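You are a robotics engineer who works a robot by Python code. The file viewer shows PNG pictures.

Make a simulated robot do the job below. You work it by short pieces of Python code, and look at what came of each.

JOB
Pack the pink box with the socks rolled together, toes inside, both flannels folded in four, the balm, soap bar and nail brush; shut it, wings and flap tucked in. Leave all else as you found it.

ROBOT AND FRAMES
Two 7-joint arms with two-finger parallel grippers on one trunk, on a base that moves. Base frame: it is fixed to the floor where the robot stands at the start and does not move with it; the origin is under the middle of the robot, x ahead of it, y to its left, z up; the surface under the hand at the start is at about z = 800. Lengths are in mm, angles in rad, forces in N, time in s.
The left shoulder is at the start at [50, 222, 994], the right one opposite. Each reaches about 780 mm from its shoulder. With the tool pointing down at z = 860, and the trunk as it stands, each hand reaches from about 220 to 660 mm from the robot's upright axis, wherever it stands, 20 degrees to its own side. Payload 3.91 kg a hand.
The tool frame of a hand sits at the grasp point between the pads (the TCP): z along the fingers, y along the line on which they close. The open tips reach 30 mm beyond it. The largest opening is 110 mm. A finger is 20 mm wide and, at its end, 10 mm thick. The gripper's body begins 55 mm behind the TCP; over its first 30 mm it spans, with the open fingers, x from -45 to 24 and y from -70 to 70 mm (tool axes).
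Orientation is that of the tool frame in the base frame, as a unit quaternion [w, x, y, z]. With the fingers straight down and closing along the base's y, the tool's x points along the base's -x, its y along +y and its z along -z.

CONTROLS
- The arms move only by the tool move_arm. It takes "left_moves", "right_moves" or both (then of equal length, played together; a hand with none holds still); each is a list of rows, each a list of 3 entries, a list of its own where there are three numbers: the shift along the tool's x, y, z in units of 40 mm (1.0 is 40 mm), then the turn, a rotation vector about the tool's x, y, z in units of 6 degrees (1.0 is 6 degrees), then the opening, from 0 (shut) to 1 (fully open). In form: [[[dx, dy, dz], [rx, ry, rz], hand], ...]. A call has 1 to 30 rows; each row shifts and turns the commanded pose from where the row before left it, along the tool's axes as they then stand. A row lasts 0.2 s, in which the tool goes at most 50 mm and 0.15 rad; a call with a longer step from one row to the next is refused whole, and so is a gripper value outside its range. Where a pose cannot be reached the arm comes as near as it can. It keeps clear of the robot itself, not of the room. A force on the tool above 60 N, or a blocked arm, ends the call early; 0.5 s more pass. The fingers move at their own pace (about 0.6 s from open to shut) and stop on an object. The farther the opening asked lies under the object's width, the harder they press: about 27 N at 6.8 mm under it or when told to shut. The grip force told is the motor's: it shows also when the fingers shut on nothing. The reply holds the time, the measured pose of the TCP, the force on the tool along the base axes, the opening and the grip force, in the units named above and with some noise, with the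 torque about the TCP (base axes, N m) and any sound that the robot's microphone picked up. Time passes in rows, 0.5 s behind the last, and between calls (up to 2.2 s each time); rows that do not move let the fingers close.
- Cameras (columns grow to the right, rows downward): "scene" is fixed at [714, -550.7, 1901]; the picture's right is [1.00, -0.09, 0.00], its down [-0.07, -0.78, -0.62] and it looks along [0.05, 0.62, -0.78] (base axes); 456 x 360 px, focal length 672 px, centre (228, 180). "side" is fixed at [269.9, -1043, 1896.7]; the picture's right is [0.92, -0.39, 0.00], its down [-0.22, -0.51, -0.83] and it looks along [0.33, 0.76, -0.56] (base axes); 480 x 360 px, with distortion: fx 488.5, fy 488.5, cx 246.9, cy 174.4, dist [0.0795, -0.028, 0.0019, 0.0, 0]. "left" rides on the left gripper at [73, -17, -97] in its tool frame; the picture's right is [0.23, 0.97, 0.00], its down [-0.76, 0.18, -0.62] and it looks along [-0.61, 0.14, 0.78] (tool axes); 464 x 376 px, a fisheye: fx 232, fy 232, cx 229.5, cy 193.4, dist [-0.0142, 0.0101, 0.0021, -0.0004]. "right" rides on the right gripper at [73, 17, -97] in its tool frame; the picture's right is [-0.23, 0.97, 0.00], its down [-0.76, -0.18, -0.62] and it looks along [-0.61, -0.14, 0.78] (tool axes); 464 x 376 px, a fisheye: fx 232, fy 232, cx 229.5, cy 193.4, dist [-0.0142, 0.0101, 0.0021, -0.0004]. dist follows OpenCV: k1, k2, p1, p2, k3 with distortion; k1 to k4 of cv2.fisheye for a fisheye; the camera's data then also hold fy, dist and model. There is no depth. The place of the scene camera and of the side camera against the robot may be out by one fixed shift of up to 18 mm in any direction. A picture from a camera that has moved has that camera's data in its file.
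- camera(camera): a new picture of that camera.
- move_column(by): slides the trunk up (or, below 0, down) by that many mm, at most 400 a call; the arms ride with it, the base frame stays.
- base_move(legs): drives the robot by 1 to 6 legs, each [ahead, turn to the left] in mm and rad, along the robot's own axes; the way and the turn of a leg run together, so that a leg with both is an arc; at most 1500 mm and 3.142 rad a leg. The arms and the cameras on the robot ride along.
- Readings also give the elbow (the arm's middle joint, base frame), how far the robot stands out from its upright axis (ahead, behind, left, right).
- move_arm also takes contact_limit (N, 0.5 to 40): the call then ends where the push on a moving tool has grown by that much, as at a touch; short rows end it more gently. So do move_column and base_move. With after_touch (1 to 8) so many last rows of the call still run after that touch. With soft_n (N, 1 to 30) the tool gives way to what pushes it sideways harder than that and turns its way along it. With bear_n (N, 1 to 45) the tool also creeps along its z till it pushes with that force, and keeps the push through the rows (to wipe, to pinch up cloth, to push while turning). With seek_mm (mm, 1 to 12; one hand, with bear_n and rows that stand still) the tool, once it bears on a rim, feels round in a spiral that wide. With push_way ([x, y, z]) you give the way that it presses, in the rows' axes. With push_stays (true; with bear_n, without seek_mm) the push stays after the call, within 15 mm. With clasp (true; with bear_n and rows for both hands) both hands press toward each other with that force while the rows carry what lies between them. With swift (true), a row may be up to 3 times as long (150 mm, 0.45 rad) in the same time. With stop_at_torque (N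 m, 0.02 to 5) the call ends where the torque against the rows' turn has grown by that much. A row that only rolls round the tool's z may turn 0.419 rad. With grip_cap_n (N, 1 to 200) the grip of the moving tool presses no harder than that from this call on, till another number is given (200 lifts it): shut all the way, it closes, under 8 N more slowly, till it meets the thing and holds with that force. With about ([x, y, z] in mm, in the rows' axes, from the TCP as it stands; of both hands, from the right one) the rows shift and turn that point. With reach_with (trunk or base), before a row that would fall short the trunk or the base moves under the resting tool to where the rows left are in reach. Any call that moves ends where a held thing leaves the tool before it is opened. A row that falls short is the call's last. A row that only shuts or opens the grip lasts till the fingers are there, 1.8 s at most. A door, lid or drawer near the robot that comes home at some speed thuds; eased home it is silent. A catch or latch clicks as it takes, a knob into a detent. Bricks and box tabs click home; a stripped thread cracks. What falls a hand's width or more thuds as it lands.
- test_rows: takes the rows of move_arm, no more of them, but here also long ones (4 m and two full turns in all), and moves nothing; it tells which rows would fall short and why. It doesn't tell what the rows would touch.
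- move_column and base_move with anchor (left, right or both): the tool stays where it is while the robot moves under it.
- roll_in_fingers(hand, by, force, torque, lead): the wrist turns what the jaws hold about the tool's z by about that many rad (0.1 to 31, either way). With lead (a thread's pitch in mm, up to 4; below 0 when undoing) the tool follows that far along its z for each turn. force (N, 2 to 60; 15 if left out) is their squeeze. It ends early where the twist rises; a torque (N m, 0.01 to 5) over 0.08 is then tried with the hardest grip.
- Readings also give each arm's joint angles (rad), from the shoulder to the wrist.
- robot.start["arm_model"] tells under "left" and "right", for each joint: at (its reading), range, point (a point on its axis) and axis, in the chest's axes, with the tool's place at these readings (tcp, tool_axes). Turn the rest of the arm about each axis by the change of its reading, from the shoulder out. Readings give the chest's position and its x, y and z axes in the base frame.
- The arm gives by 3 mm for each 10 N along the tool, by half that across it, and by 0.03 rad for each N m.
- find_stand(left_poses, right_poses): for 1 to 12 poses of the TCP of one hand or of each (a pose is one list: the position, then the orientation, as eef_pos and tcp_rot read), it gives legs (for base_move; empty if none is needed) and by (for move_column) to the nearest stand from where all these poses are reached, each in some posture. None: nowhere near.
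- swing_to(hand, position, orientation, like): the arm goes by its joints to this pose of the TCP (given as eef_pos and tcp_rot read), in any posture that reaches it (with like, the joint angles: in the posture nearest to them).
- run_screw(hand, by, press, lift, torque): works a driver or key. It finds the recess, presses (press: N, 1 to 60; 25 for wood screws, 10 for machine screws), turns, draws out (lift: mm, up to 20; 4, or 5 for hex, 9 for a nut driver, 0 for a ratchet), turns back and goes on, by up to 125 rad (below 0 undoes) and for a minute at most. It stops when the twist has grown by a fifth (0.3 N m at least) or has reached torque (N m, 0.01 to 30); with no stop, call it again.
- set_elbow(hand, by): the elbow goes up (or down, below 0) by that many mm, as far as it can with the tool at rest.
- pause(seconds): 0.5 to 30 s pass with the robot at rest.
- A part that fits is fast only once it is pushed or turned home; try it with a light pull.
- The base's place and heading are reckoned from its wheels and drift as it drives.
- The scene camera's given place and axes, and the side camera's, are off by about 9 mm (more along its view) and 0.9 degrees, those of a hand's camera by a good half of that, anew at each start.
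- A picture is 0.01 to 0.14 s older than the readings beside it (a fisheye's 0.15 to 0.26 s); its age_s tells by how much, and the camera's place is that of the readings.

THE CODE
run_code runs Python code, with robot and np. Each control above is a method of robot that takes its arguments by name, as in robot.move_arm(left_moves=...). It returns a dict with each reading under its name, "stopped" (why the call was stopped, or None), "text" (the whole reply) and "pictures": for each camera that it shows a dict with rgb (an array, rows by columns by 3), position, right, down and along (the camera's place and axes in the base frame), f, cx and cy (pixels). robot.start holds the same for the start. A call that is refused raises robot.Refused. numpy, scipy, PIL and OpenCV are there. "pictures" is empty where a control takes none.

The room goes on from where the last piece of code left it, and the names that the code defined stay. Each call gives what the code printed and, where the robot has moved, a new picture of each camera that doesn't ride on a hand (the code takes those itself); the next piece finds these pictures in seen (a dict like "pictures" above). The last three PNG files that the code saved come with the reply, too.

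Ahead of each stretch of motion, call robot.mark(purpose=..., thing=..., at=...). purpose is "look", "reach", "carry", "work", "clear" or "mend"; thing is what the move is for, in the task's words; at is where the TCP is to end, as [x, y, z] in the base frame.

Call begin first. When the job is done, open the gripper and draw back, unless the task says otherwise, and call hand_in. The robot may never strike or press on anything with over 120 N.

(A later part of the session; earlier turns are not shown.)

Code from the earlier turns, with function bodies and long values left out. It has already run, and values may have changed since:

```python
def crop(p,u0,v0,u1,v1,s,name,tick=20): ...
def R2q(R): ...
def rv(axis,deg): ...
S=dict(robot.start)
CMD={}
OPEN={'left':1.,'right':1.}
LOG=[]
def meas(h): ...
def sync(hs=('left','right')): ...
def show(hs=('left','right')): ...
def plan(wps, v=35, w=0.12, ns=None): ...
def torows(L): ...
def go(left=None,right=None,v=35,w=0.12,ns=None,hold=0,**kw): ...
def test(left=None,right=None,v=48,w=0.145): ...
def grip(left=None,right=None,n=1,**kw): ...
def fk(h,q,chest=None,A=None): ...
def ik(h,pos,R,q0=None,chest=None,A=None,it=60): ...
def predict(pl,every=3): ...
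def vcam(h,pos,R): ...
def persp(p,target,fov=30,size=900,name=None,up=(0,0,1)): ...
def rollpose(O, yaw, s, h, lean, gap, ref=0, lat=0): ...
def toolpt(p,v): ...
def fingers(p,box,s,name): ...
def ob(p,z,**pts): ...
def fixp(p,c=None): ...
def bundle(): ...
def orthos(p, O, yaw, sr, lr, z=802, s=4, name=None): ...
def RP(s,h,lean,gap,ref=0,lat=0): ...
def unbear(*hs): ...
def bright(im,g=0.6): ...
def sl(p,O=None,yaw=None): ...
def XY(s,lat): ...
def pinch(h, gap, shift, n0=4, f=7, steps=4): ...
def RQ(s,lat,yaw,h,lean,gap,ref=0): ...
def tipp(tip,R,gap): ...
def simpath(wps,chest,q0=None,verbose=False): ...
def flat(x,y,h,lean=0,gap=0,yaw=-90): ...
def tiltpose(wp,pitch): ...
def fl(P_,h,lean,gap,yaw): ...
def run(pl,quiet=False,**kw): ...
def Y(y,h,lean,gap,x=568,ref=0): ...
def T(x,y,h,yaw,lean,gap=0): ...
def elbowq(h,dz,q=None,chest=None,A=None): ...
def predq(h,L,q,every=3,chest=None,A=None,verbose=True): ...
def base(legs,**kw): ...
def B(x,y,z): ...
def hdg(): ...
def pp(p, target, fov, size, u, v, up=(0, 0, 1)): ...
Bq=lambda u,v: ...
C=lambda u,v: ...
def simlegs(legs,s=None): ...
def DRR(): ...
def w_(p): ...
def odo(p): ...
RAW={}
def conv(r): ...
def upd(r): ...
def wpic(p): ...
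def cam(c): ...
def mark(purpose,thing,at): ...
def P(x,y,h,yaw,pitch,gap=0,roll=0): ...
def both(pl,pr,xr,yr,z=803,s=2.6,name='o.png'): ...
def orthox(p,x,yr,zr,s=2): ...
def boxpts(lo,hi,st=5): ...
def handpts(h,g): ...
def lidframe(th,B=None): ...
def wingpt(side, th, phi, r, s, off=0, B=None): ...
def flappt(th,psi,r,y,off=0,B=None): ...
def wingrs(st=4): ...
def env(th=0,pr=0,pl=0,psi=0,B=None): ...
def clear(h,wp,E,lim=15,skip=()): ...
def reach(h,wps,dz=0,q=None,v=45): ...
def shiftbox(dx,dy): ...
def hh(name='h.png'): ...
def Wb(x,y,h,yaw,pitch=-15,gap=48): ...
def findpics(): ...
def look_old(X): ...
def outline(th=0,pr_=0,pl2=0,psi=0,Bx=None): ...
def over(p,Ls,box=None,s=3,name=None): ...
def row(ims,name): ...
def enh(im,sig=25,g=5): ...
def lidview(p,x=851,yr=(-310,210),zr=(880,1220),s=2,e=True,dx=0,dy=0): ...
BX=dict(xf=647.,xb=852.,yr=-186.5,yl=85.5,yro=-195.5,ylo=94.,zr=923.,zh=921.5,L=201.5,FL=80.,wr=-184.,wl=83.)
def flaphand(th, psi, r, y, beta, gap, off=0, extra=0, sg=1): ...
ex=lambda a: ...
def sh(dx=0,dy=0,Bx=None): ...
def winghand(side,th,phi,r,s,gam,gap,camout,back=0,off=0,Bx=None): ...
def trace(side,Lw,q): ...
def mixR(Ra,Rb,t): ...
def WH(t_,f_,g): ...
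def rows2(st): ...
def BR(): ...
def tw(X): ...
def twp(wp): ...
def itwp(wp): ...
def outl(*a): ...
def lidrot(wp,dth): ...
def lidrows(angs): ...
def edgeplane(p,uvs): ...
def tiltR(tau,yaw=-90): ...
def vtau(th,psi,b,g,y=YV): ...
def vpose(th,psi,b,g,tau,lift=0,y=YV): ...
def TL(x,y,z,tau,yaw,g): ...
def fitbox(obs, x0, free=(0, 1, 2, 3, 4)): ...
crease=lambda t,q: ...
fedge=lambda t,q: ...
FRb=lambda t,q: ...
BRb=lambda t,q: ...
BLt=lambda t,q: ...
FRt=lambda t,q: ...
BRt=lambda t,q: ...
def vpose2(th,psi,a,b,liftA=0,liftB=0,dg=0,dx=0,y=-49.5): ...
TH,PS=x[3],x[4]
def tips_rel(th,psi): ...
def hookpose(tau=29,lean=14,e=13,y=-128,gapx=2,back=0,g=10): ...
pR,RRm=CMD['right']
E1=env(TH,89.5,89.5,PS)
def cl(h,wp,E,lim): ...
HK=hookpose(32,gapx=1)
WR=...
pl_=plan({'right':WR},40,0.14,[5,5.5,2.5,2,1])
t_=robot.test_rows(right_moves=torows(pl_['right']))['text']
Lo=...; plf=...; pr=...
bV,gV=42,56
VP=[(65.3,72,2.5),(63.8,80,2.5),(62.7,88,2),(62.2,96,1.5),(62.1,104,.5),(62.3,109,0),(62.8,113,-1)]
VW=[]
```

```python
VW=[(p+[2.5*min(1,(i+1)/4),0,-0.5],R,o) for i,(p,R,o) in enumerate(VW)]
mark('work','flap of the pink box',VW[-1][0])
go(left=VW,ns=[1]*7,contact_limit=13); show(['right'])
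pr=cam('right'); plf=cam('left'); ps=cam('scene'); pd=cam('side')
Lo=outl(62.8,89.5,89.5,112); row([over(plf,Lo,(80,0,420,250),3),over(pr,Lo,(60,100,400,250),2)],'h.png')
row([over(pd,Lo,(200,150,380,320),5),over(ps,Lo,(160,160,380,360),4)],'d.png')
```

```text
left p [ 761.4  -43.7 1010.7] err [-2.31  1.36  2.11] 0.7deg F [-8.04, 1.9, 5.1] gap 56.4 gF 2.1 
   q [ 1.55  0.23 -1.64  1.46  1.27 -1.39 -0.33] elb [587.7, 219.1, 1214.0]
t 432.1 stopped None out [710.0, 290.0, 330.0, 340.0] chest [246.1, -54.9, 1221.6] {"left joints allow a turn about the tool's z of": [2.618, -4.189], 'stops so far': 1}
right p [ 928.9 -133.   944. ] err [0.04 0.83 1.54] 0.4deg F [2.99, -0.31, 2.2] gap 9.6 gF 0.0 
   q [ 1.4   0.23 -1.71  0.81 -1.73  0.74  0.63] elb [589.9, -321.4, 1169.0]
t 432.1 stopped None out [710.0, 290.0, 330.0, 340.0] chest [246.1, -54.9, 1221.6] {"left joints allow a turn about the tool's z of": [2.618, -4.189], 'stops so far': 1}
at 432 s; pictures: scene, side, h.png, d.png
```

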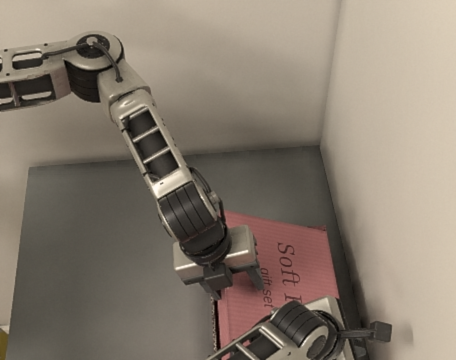

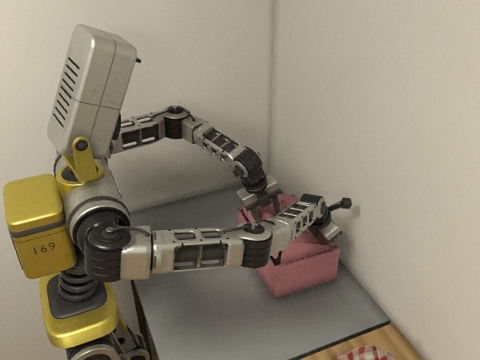

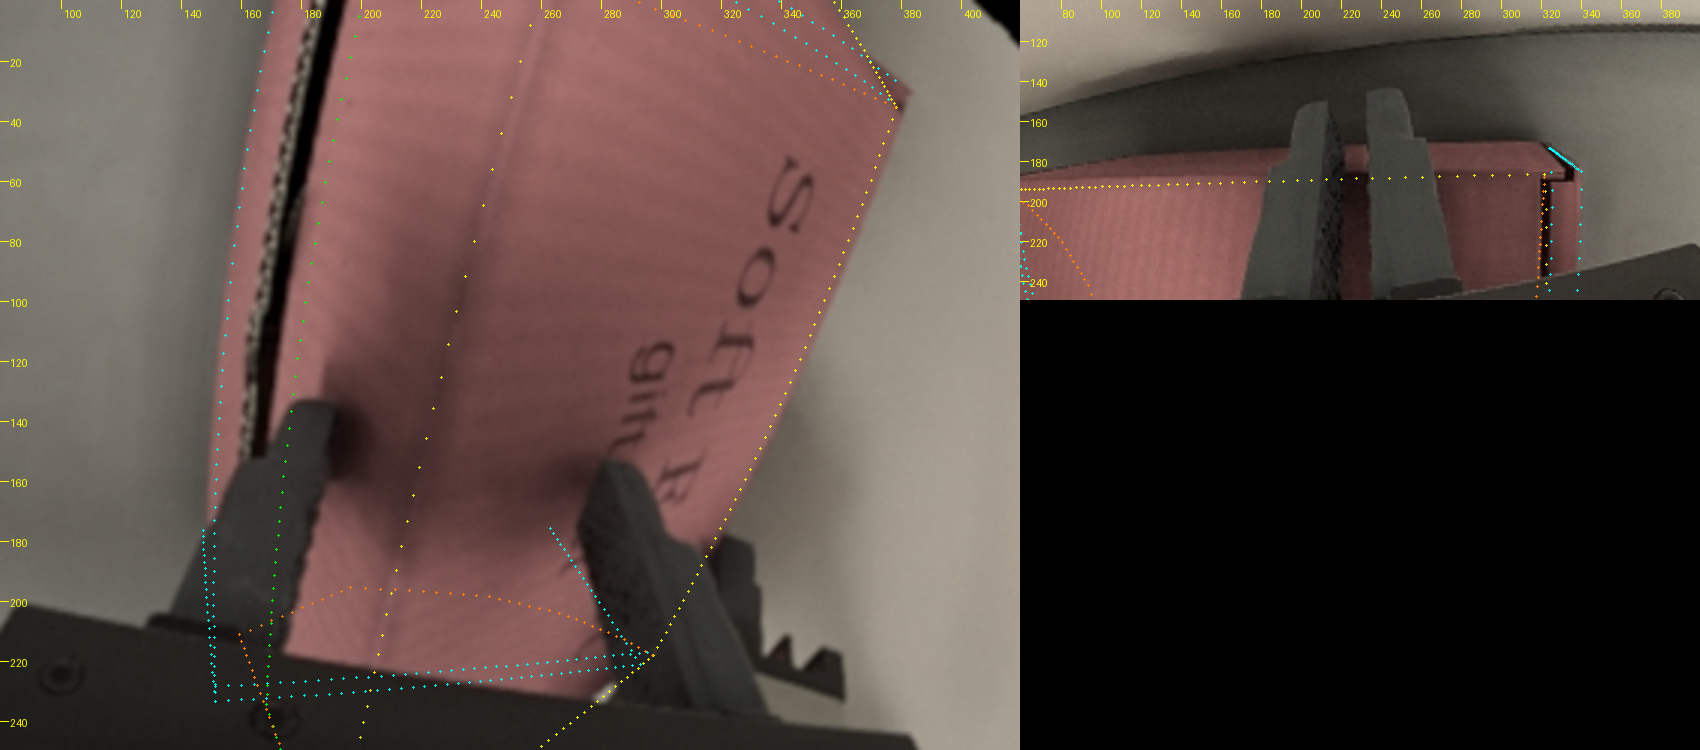

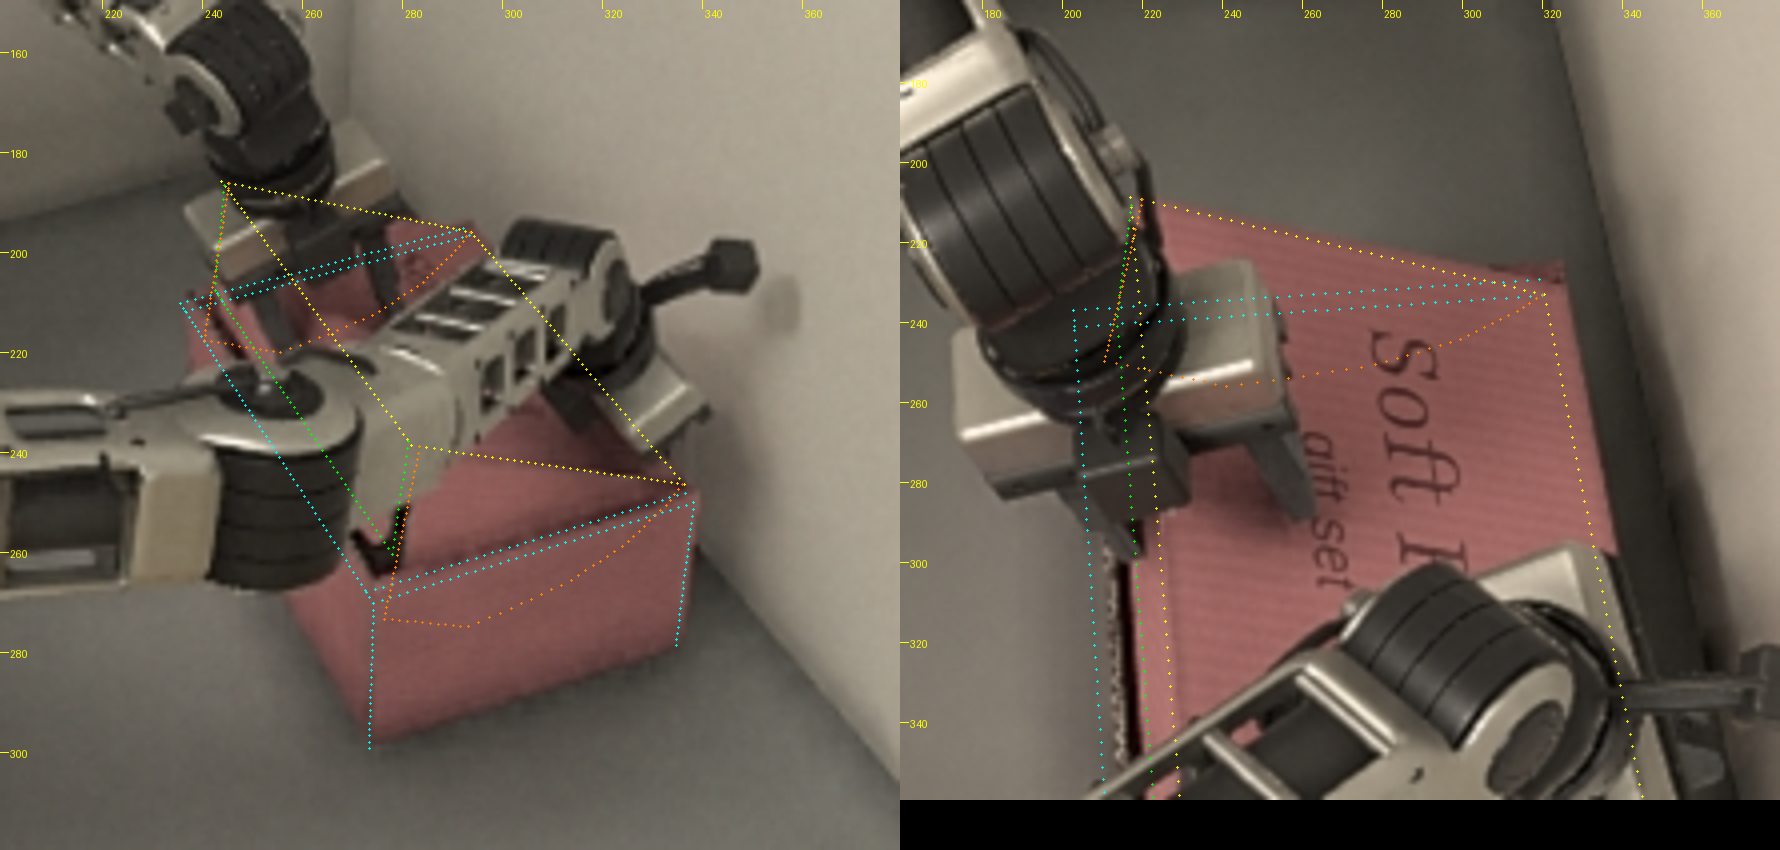

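```python
frim=lambda t,q:[(BX['xf'],-150,BX['zr']),(BX['xf'],50,BX['zr'])]
hinge=lambda t,q:[(BX['xb']+1.2,-150,923),(BX['xb']+1.2,50,923)]
fedge=lambda t,q:[flappt(t,q,80,-150,1.4)[0],flappt(t,q,80,50,1.4)[0]]
row([crop(plf,140,0,280,180,5,None,10),crop(ps,195,280,245,360,11,None,5),crop(pd,225,190,300,275,10,None,5)],'a.png')
obs=[(pd,BRb,335,279),(pd,FRb,274,297.5),(ps,BLt,325,225),(ps,hinge,327.5,245),(ps,hinge,337.5,293),(pr,hinge,100,187.5),(pr,hinge,300,184.5),
     (plf,frim,184,3),(plf,frim,162.5,145),(ps,frim,212,300),(ps,frim,214.7,348),
     (plf,fedge,194.5,3),(plf,fedge,169,148),(ps,fedge,216.6,302),(ps,fedge,220,352),(plf,crease,258,20),(plf,crease,211,200),(ps,crease,226,305),(ps,crease,230.5,345)]
x=fitbox(obs,[76,2,-2,63,108]); TH,PS=x[3],x[4]; tips_rel(TH,PS)
for nm,ob in (('rim',[edgeplane(plf,[(184,3),(162.5,145)]),edgeplane(ps,[(212,300),(214.7,348)])]),('edge',[edgeplane(plf,[(194.5,3),(169,148)]),edgeplane(ps,[(216.6,302),(220,352)])])):
    y=-60; A=np.array([[n[0],n[2]] for n,c in ob]); b=np.array([c-n[1]*y for n,c in ob]); print(nm,np.linalg.solve(A,b))
print(plf['position'],tw([BX['xf'],-60,925]))
```

```text
[ 77.    2.6  -1.7  64.2 106.1] res [-1.5  3.5  1.8  0.8 -1.8 -1.1  0.   0.2  0.1 -1.4  0.7 -2.9 -3.7  1.3  2.7  1.9  2.3 -0.9 -0.9  0.4  1.3 -0.4 -0.1 -0.7  1.9]
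front [662.3 -51.6 973.6] flap r,off 36.6 2.6 lid a,off 7.6 -35.9
rear [716.  -50.8 990.7] flap r,off 10.7 -47.4 lid a,off 48.5 2.9
edge [657.6   0.  930.4]
rim [730.36 930.55]
edge [737.87 918.85]
[ 713.9    26.48 1101.22] [728.59 -51.25 925.  ]
at 432 s; pictures: a.png
```

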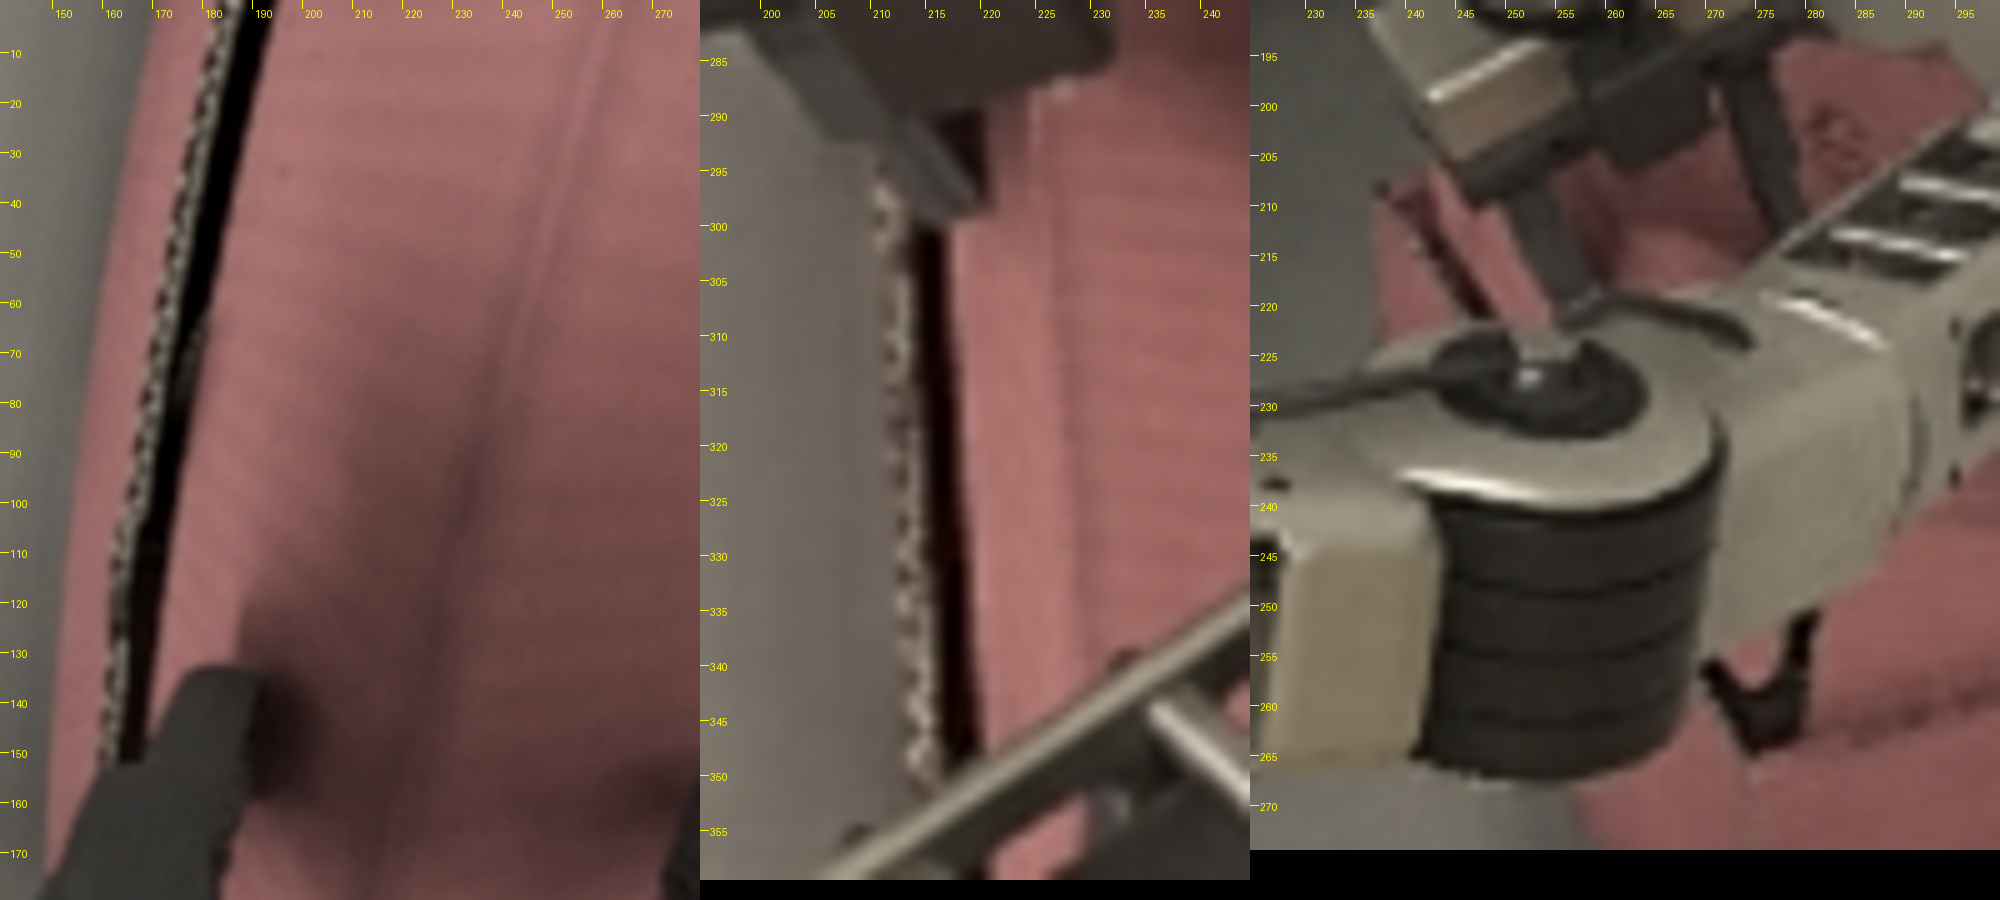

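```python
HL=(CMD['left'][0].copy(),CMD['left'][1].copy(),OPEN['left'])
WA=[]
for a,dx in ((2,1),(5,1.5),(7.5,1),(9.5,.5)):
    p,R,o=lidrot(HL,a); WA.append((p+[dx,0,0],R,o))
mark('work','flap and lid of the pink box',WA[-1][0])
go(left=WA,ns=[1,1,1,1],contact_limit=12); show(['right'])
plf=cam('left'); ps=cam('scene'); pd=cam('side')
Lo=outl(73.5,89.5,89.5,107); row([over(plf,Lo,(100,0,400,230),3),crop(ps,175,200,345,360,5,None,10)],'h.png')
crop(pd,215,170,350,305,7,'d.png',10); tips_rel(73.5,107)
```

```text
left p [750.5 -43.8 981. ] err [-1.68  0.89  1.68] 0.9deg F [-7.81, -0.01, 3.0] gap 56.2 gF 1.4 
   q [ 1.51  0.26 -1.74  1.62  1.03 -1.31 -0.13] elb [585.0, 229.2, 1204.0]
t 433.6 stopped None out [710.0, 290.0, 340.0, 340.0] chest [246.2, -55.0, 1224.1] {"left joints allow a turn about the tool's z of": [2.967, -4.189], 'stops so far': 1}
right p [ 929.  -133.   944.4] err [0.14 0.83 1.94] 0.4deg F [3.11, 0.19, 3.2] gap 9.8 gF 0.1 
   q [ 1.4   0.23 -1.72  0.81 -1.72  0.73  0.63] elb [590.9, -320.4, 1171.0]
t 433.6 stopped None out [710.0, 290.0, 340.0, 340.0] chest [246.2, -55.0, 1224.1] {"left joints allow a turn about the tool's z of": [2.967, -4.189], 'stops so far': 1}
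front [657.8 -51.9 941.5] flap r,off 37.2 1.9 lid a,off 9.1 -36.1
rear [707.8 -51.3 967. ] flap r,off 12.1 -48.4 lid a,off 49.9 2.6
edge [660.    0.  898.7]
at 434 s; pictures: scene, side, h.png, d.png
```

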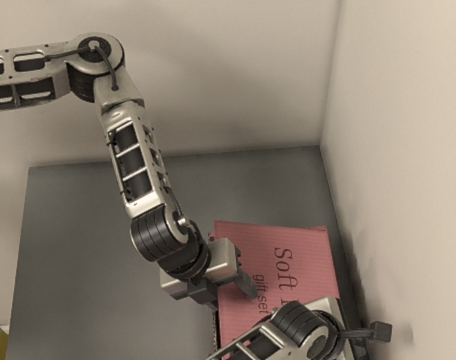

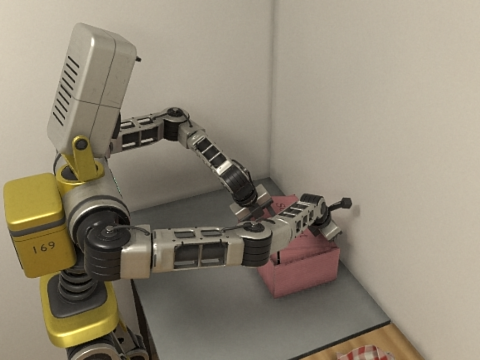

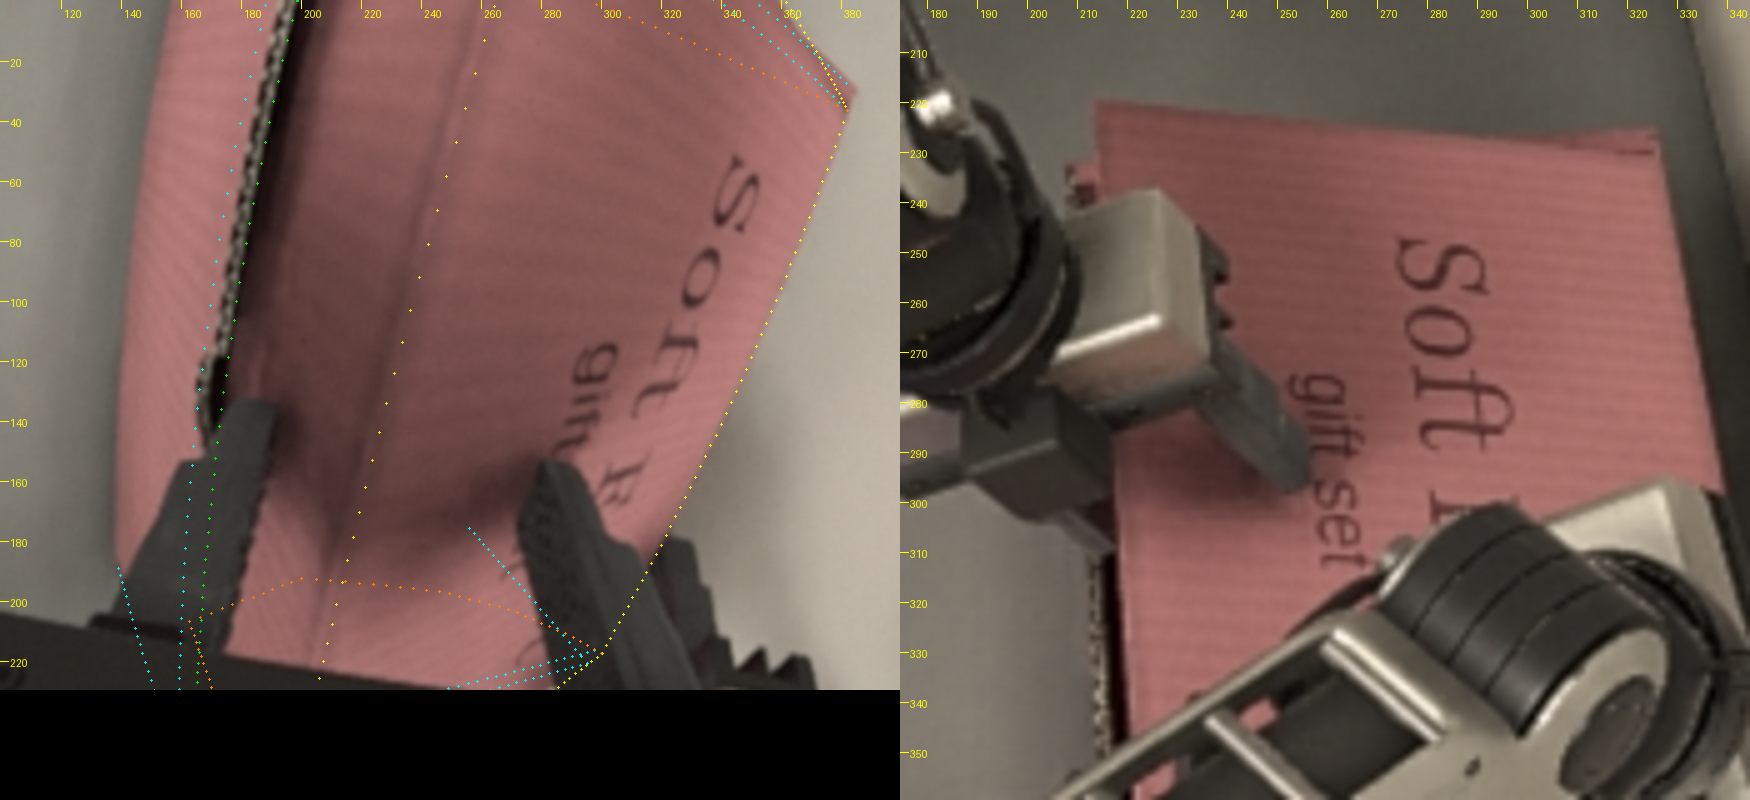

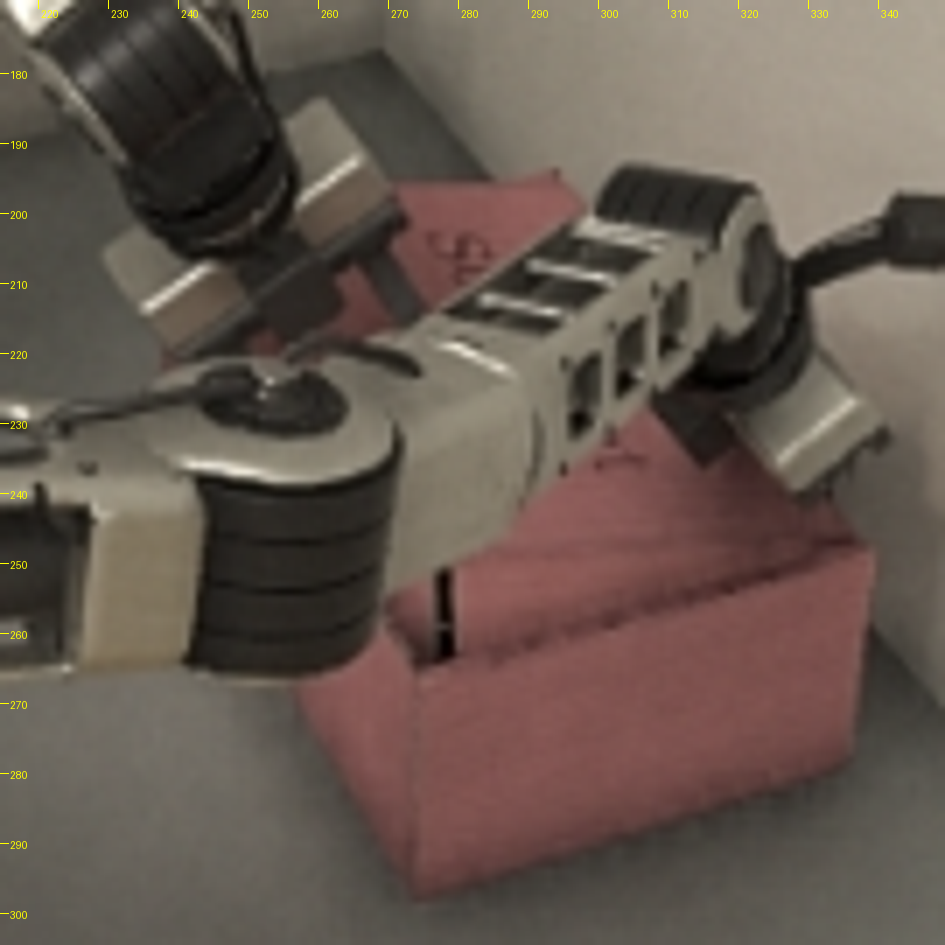

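```python
def rearpose(th,g,tau,a=50,off=2.6,y=-51.3):
    o,u,n=lidframe(th); A=o+np.array([0,y,0])+u*(BX['L']-a)-n*off; t=np.radians(tau)
    return twp(tipp(A-g/2*np.array([np.cos(t),0,np.sin(t)]),tiltR(tau),g))
print(rearpose(73.5,56,27)[0],meas('left')[0],CMD['left'][0])
WB=[rearpose(73.8,63,24.5),rearpose(74.3,70,21.5),rearpose(75.5,76,19)]
WC=[rearpose(t_,76,19) for t_ in (79,83,86,88,89.5,91,92.3)]
for t_,wp in zip((73.8,74.3,75.5,79,83,86,88,89.5,91,92.3),WB+WC): print(t_,[c for c in clear('left',itwp(wp),env(min(t_,90),89.5,89.5,100 if t_<80 else 92),12) if 'f+/lid' not in c],end='; ')
mark('work','lid of the pink box',WC[-2][0])
go(left=WB,ns=[1,1,1])
go(left=WC,ns=[1]*7,contact_limit=9); show(['right'])
plf=cam('left'); ps=cam('scene'); pd=cam('side')
Lo=outl(90,89.5,89.5,90); row([over(plf,Lo,(100,0,420,230),3),crop(ps,175,200,345,360,5,None,10)],'h.png')
crop(pd,215,170,350,305,7,'d.png',10); tips_rel(90,90); print(LOG[-1].get('text','')[:1500] if 'text' in LOG[-1] else RAW.get('text','')[:1500])
```

```text
[750.75 -43.22 981.04] [750.5 -43.8 981. ] [752.18 -44.69 979.32]
73.8 ['f-/front 12', 'f-/flap 5']; 74.3 []; 75.5 []; 79 []; 83 []; 86 []; 88 []; 89.5 []; 91 []; 92.3 []; left p [742.8 -41.8 979.1] err [0.68 1.16 1.16] 0.4deg F [0.24, 0.99, 2.4] gap 76.8 gF 0.8 
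   q [ 1.51  0.25 -1.7   1.56  1.18 -1.34 -0.24] elb [585.0, 228.2, 1202.0]
t 434.7 stopped None out [710.0, 290.0, 340.0, 340.0] chest [246.7, -54.9, 1224.2] {"left joints allow a turn about the tool's z of": [2.793, -4.189], 'stops so far': 1}
left p [736.8 -41.7 935.8] err [0.13 1.09 1.79] 0.4deg F [-3.18, 0.62, 3.5] gap 76.4 gF 0.0 
   q [ 1.43  0.24 -1.75  1.54  1.1  -1.28 -0.21] elb [582.9, 225.3, 1179.0]
t 437.0 stopped None out [710.0, 290.0, 340.0, 340.0] chest [246.6, -54.9, 1224.1] {"left joints allow a turn about the tool's z of": [2.793, -4.189], 'stops so far': 1}
right p [ 928.3 -131.7  943. ] err [-0.56  2.13  0.54] 0.3deg F [2.63, 0.7, 2.2] gap 10.0 gF 0.1 
   q [ 1.4   0.23 -1.72  0.81 -1.72  0.73  0.64] elb [590.9, -320.4, 1171.0]
t 437.0 stopped None out [710.0, 290.0, 340.0, 340.0] chest [246.6, -54.9, 1224.1] {"left joints allow a turn about the tool's z of": [2.793, -4.189], 'stops so far': 1}
front [629.2 -50.  894.9] flap r,off 26.6 21.8 lid a,off -21.8 -26.6
rear [701.3 -50.1 920. ] flap r,off 1.5 -50.3 lid a,off 50.3 -1.5
edge [651.    0.  841.5]
t: 437.0
left_eef_pos: [726.6, -16.1, 935.8]
left_tcp_rot: [0.115, 0.695, 0.699, 0.12]
left_force: [-3.2, 0.5, 3.5]
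left_torque: [0.0, -0.49, 0.1]
left_finger_gap: 76.4
left_grasp_force: 0.0
left_joint angles: [1.428, 0.244, -1.747, 1.541, 1.1, -1.279, -0.209]
left_elbow: [563.0, 245.0, 1179.0]
right_eef_pos: [921.3, -99.1, 943.0]
right_tcp_rot: [-0.12, 0.953, 0.046, 0.273]
right_force: [2.6, 0.8, 2.2]
right_torque: [0.01, -0.06, -0.29]
right_finger_gap: 10.0
right_grasp_force: 0.1
right_joint angles: [1.4, 0.229, -1.724, 0.815, -1.723, 0.726, 0.641]
right_elbow: [591.0, -300.0, 1171.0]
left joints allow a turn about the tool's z of: [2.793, -4.189]
trunk travel left (down, up): [-465.0, 17.0]
robot x, y, heading: [240.6, -48.8, 0.054]
stands out: [710.0, 290.0, 340.0, 340.0]
chest position: [237.2, -47.3, 1224.1]
chest axes: [[0.9987, 0.0518, 0.0003], [-0.0518, 0.9987, 0.0], [-0.0003, 0.0, 1.0]]
stops so far: 1
at 437 s; pictures: scene, side, h.png, d.png
```

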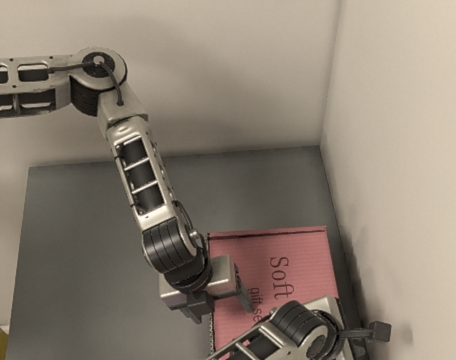

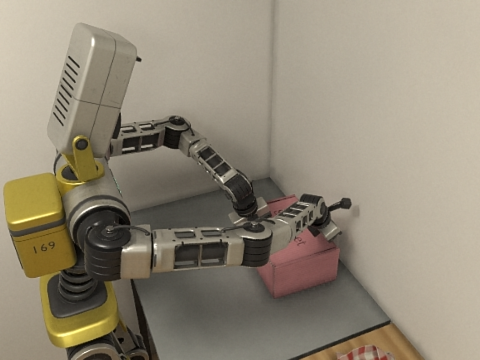

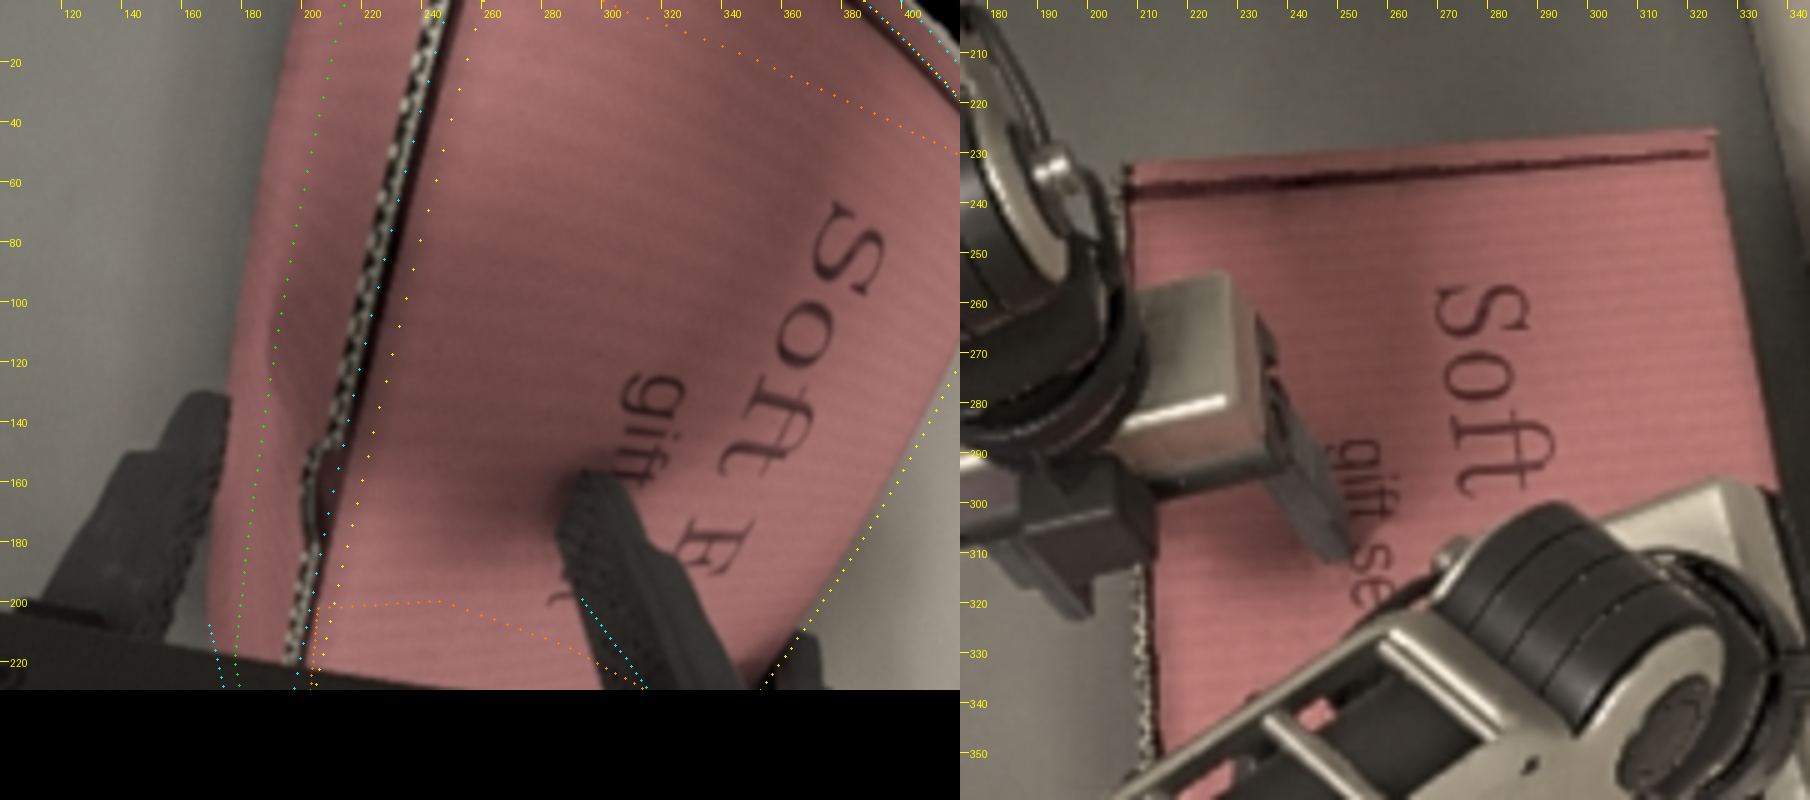

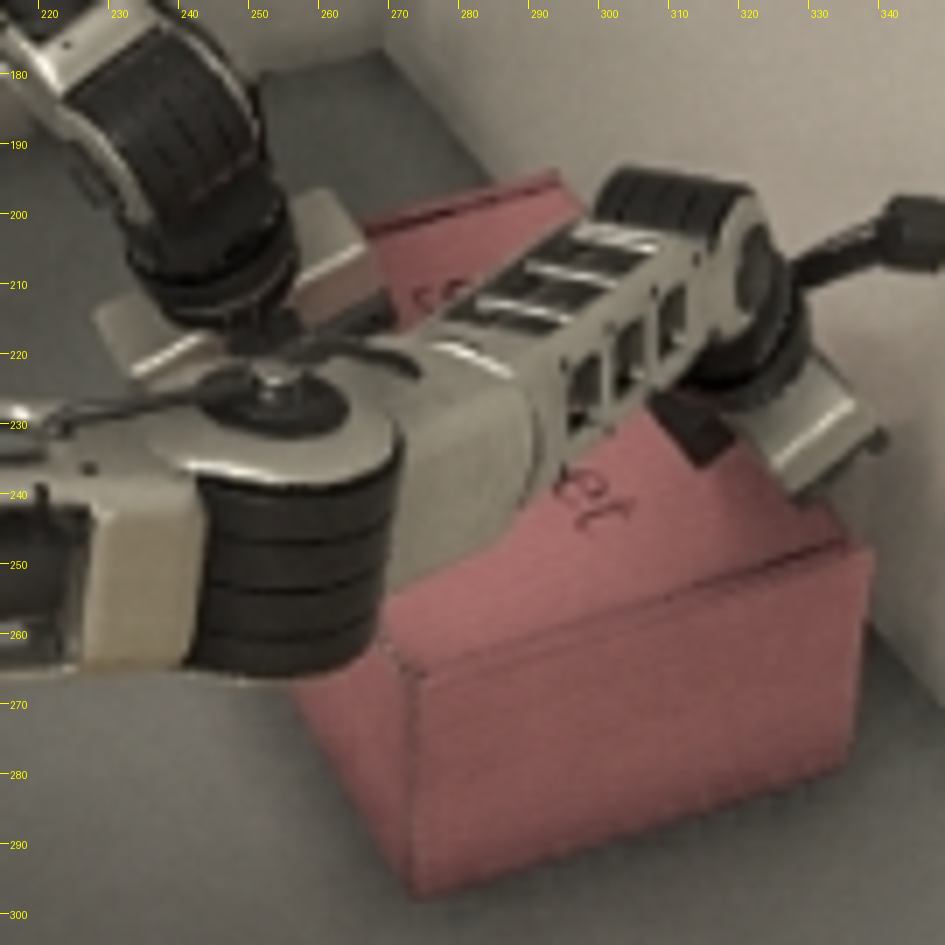

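```python
pL,RLm=CMD['left']; pR,RRm=CMD['right']
yw=tw([750,BX['yro'],850])[1]; print('right wall y',yw)
def FEN(y,h=75,x=817,pitch=-30,g=80): return P(x,y,h,-90,pitch,g)
F0=FEN(yw-24)
WR=[(pR-RRm[:,2]*32+[3,0,0],RRm,12/110),tipp((880,-205,965),mixR(RRm,F0[1],.38),36),tipp((830,-238,920),mixR(RRm,F0[1],.85),72),F0]
WL=[(pL+[-1,0,12],RLm,76/110),(pL+[-5,1,30],RLm,78/110),(pL+[-10,3,45],RLm,80/110),(pL+[-14,4,52],RLm,80/110)]
pl_=plan({'left':WL,'right':WR},40,0.14,[1.5,4.5,5.5,2.5]); print(len(pl_['right']))
E1=env(90,89.5,89.5,90)
print([(i,c_) for i,wp in enumerate(pl_['right']) for c_ in [cl('right',wp,E1,12)] if c_])
t_=robot.test_rows(left_moves=torows(pl_['left']),right_moves=torows(pl_['right']))['text']; print(t_)
t2=robot.test_rows(right_moves=torows(pl_['right'][::2]+[F0,FEN(yw+80),FEN(yw+175)]))['text']; print(t2)
if 'every' in t_:
    mark('reach','pink box, to slide it back to its place',F0[0]); run(pl_)
    pr=cam('right'); plf=cam('left'); ps=cam('scene'); pd=cam('side'); hh()
    row([crop(pd,215,170,350,305,6,None,10),crop(ps,175,200,365,360,5,None,10)],'d.png')
```

```text
right wall y -189.80413733156925
15
[(0, ['f+/back 1', 'f+/lid 1', 'f-/back 0', 'f-/lid 1', 'roomwall 16']), (1, ['f+/back 8', 'f+/lid 8'])]
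every row is in reach
every row is in reach
left p [722.9 -37.9 986.1] err [0.23 0.89 0.09] 0.3deg F [-0.65, 1.42, -0.8] gap 79.2 gF 0.1 
   q [ 1.53  0.29 -1.7   1.66  1.19 -1.37 -0.18] elb [583.4, 238.2, 1207.0]
right p [ 816.4 -227.4  900.5] err [-0.6   1.4  -0.48] 0.6deg F [-0.28, 0.51, -0.3] gap 80.0 gF 0.1 
   q [ 1.23  0.55 -1.48  0.92 -1.22  1.18 -1.36] elb [552.6, -411.1, 1136.0]
t 440.3 stopped None out [620.0, 290.0, 340.0, 420.0] chest [246.9, -54.9, 1222.2] {"left joints allow a turn about the tool's z of": [2.793, -4.189], "right joints allow a turn about the tool's z of": [4.538, -1.571], 'stops so far': 1}
at 440 s; pictures: scene, side, h.png, d.png
```

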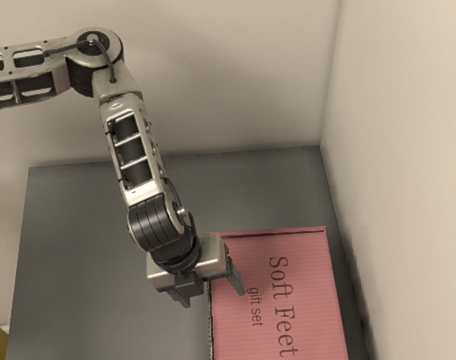

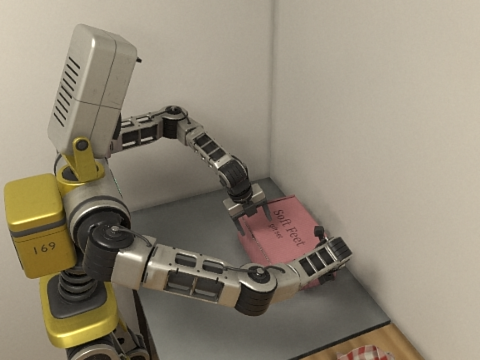

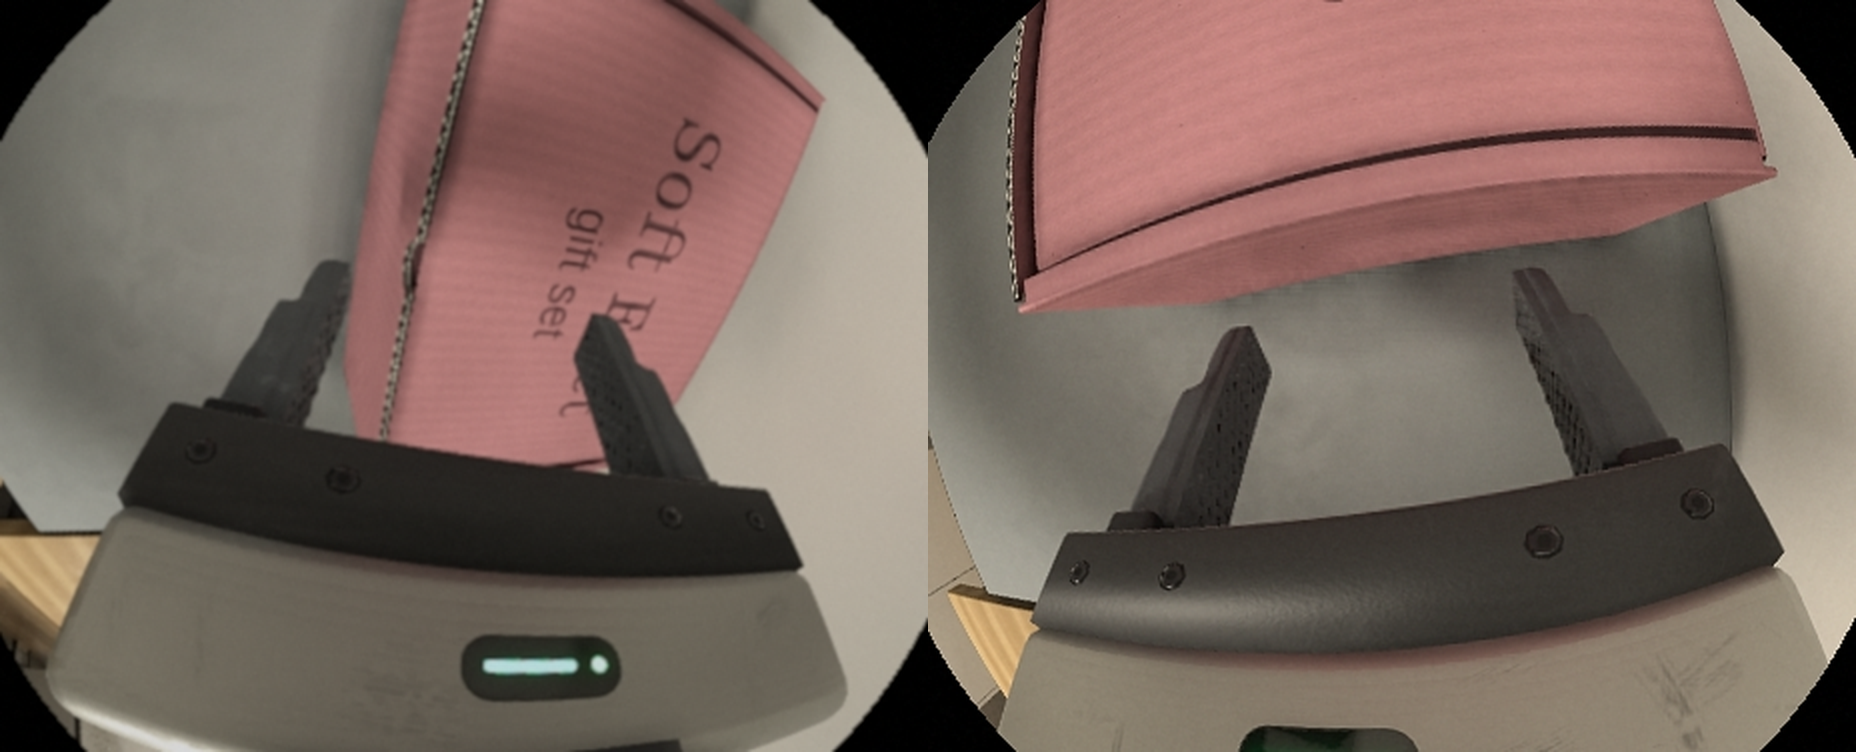

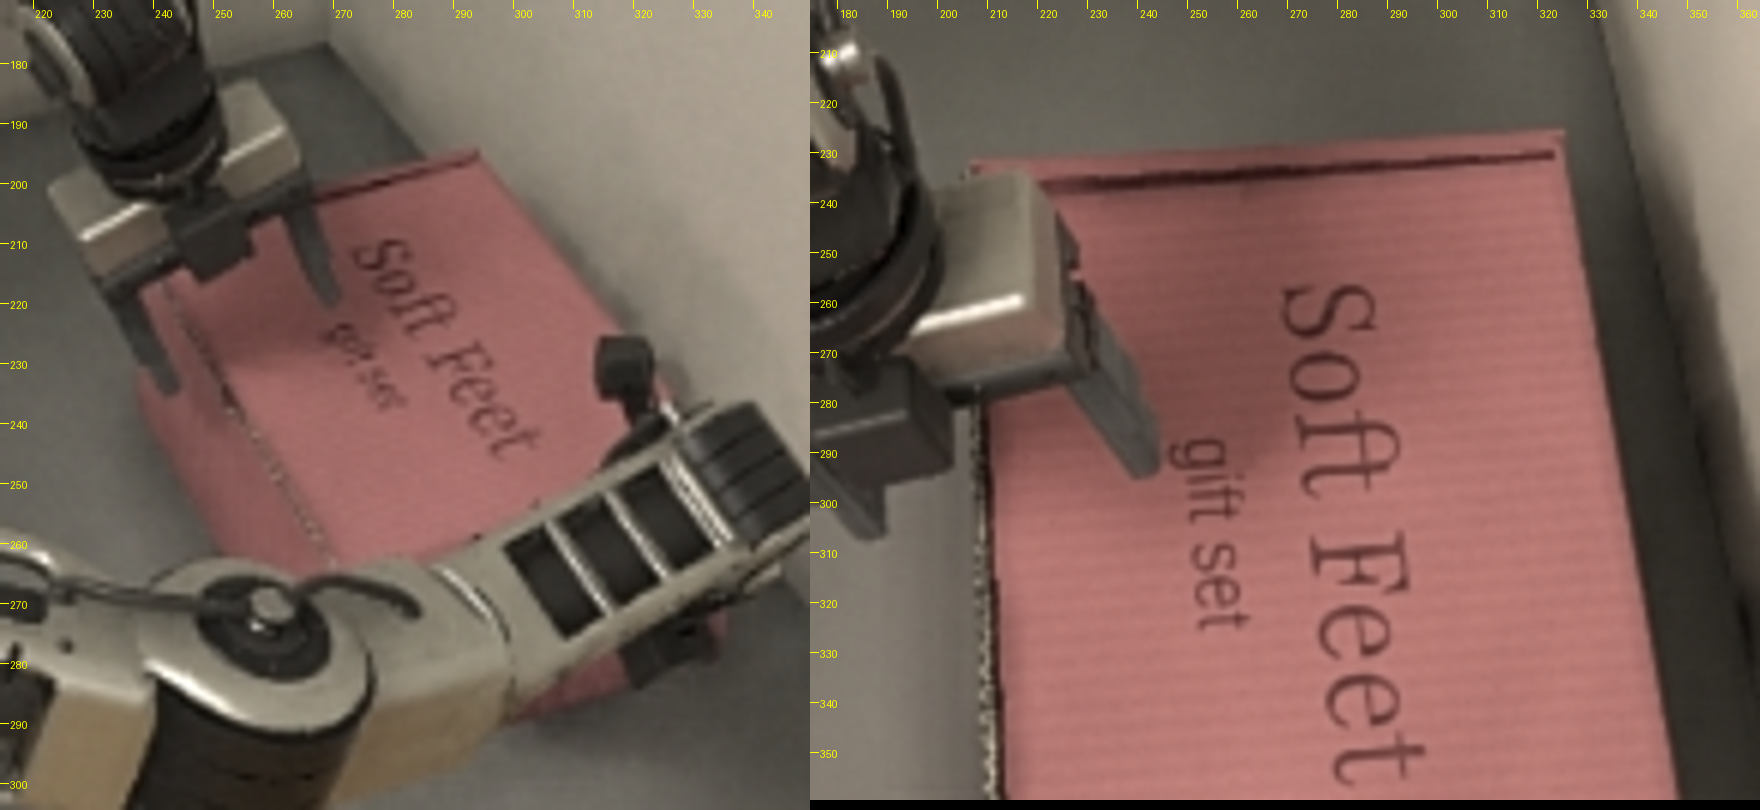

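```python
pL,RLm=CMD['left']
LP=TL(625,0,1005,24,-90,100)
WL=[(pL+(LP[0]-pL)*.25+[0,0,5],mixR(RLm,LP[1],.25),86/110),(pL+(LP[0]-pL)*.75,mixR(RLm,LP[1],.75),96/110),LP,LP]
WR=[FEN(yw-6),FEN(-120,x=816),FEN(-36,x=814),FEN(-19.5,x=813.5)]
pl_=plan({'left':WL,'right':WR},30,0.14,[2,5,5,2]); print(len(pl_['right']))
predq('left',pl_['left'],np.array(S['left_joint angles']),verbose=False)
t_=robot.test_rows(left_moves=torows(pl_['left']),right_moves=torows(pl_['right']))['text']; print(t_)
if 'every' in t_:
    mark('work','pink box, back to its place',WR[-1][0]); run(pl_)
    pr=cam('right'); plf=cam('left'); ps=cam('scene'); pd=cam('side'); hh()
    s0=robot.start['pictures']['scene']; d0=robot.start['pictures']['side']
    row([crop(s0,170,20,380,330,3,None,20),crop(ps,170,20,380,330,3,None,20)],'d.png')
```

```text
15
  worst 0.001 elb min [ 567.  238. 1206.] max [ 583.  286. 1233.] qmin [ 1.53  0.29 -1.7   1.66  1.14 -1.56 -0.18] qmax [ 1.62  0.46 -1.68  2.23  1.18 -1.36  0.2 ]
every row is in reach
left p [ 613.8    1.3 1033.4] err [1.   1.3  0.99] 0.4deg F [-1.0, -0.06, 0.3] gap 99.2 gF 0.1 
   q [ 1.62  0.46 -1.68  2.22  1.15 -1.55  0.19] elb [567.1, 286.9, 1235.0]
right p [811.8 -33.3 900.4] err [-1.7   1.2  -0.58] 0.3deg F [-0.34, -1.19, 0.2] gap 80.0 gF 0.1 
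   q [ 1.26  0.13 -1.53  0.78 -1.32  1.05 -1.06] elb [584.0, -291.1, 1132.0]
t 443.5 stopped None out [620.0, 290.0, 390.0, 300.0] chest [246.9, -55.1, 1223.3] {"left joints allow a turn about the tool's z of": [3.316, -2.967], "right joints allow a turn about the tool's z of": [4.189, -1.92], 'stops so far': 1}
at 444 s; pictures: scene, side, h.png, d.png
```

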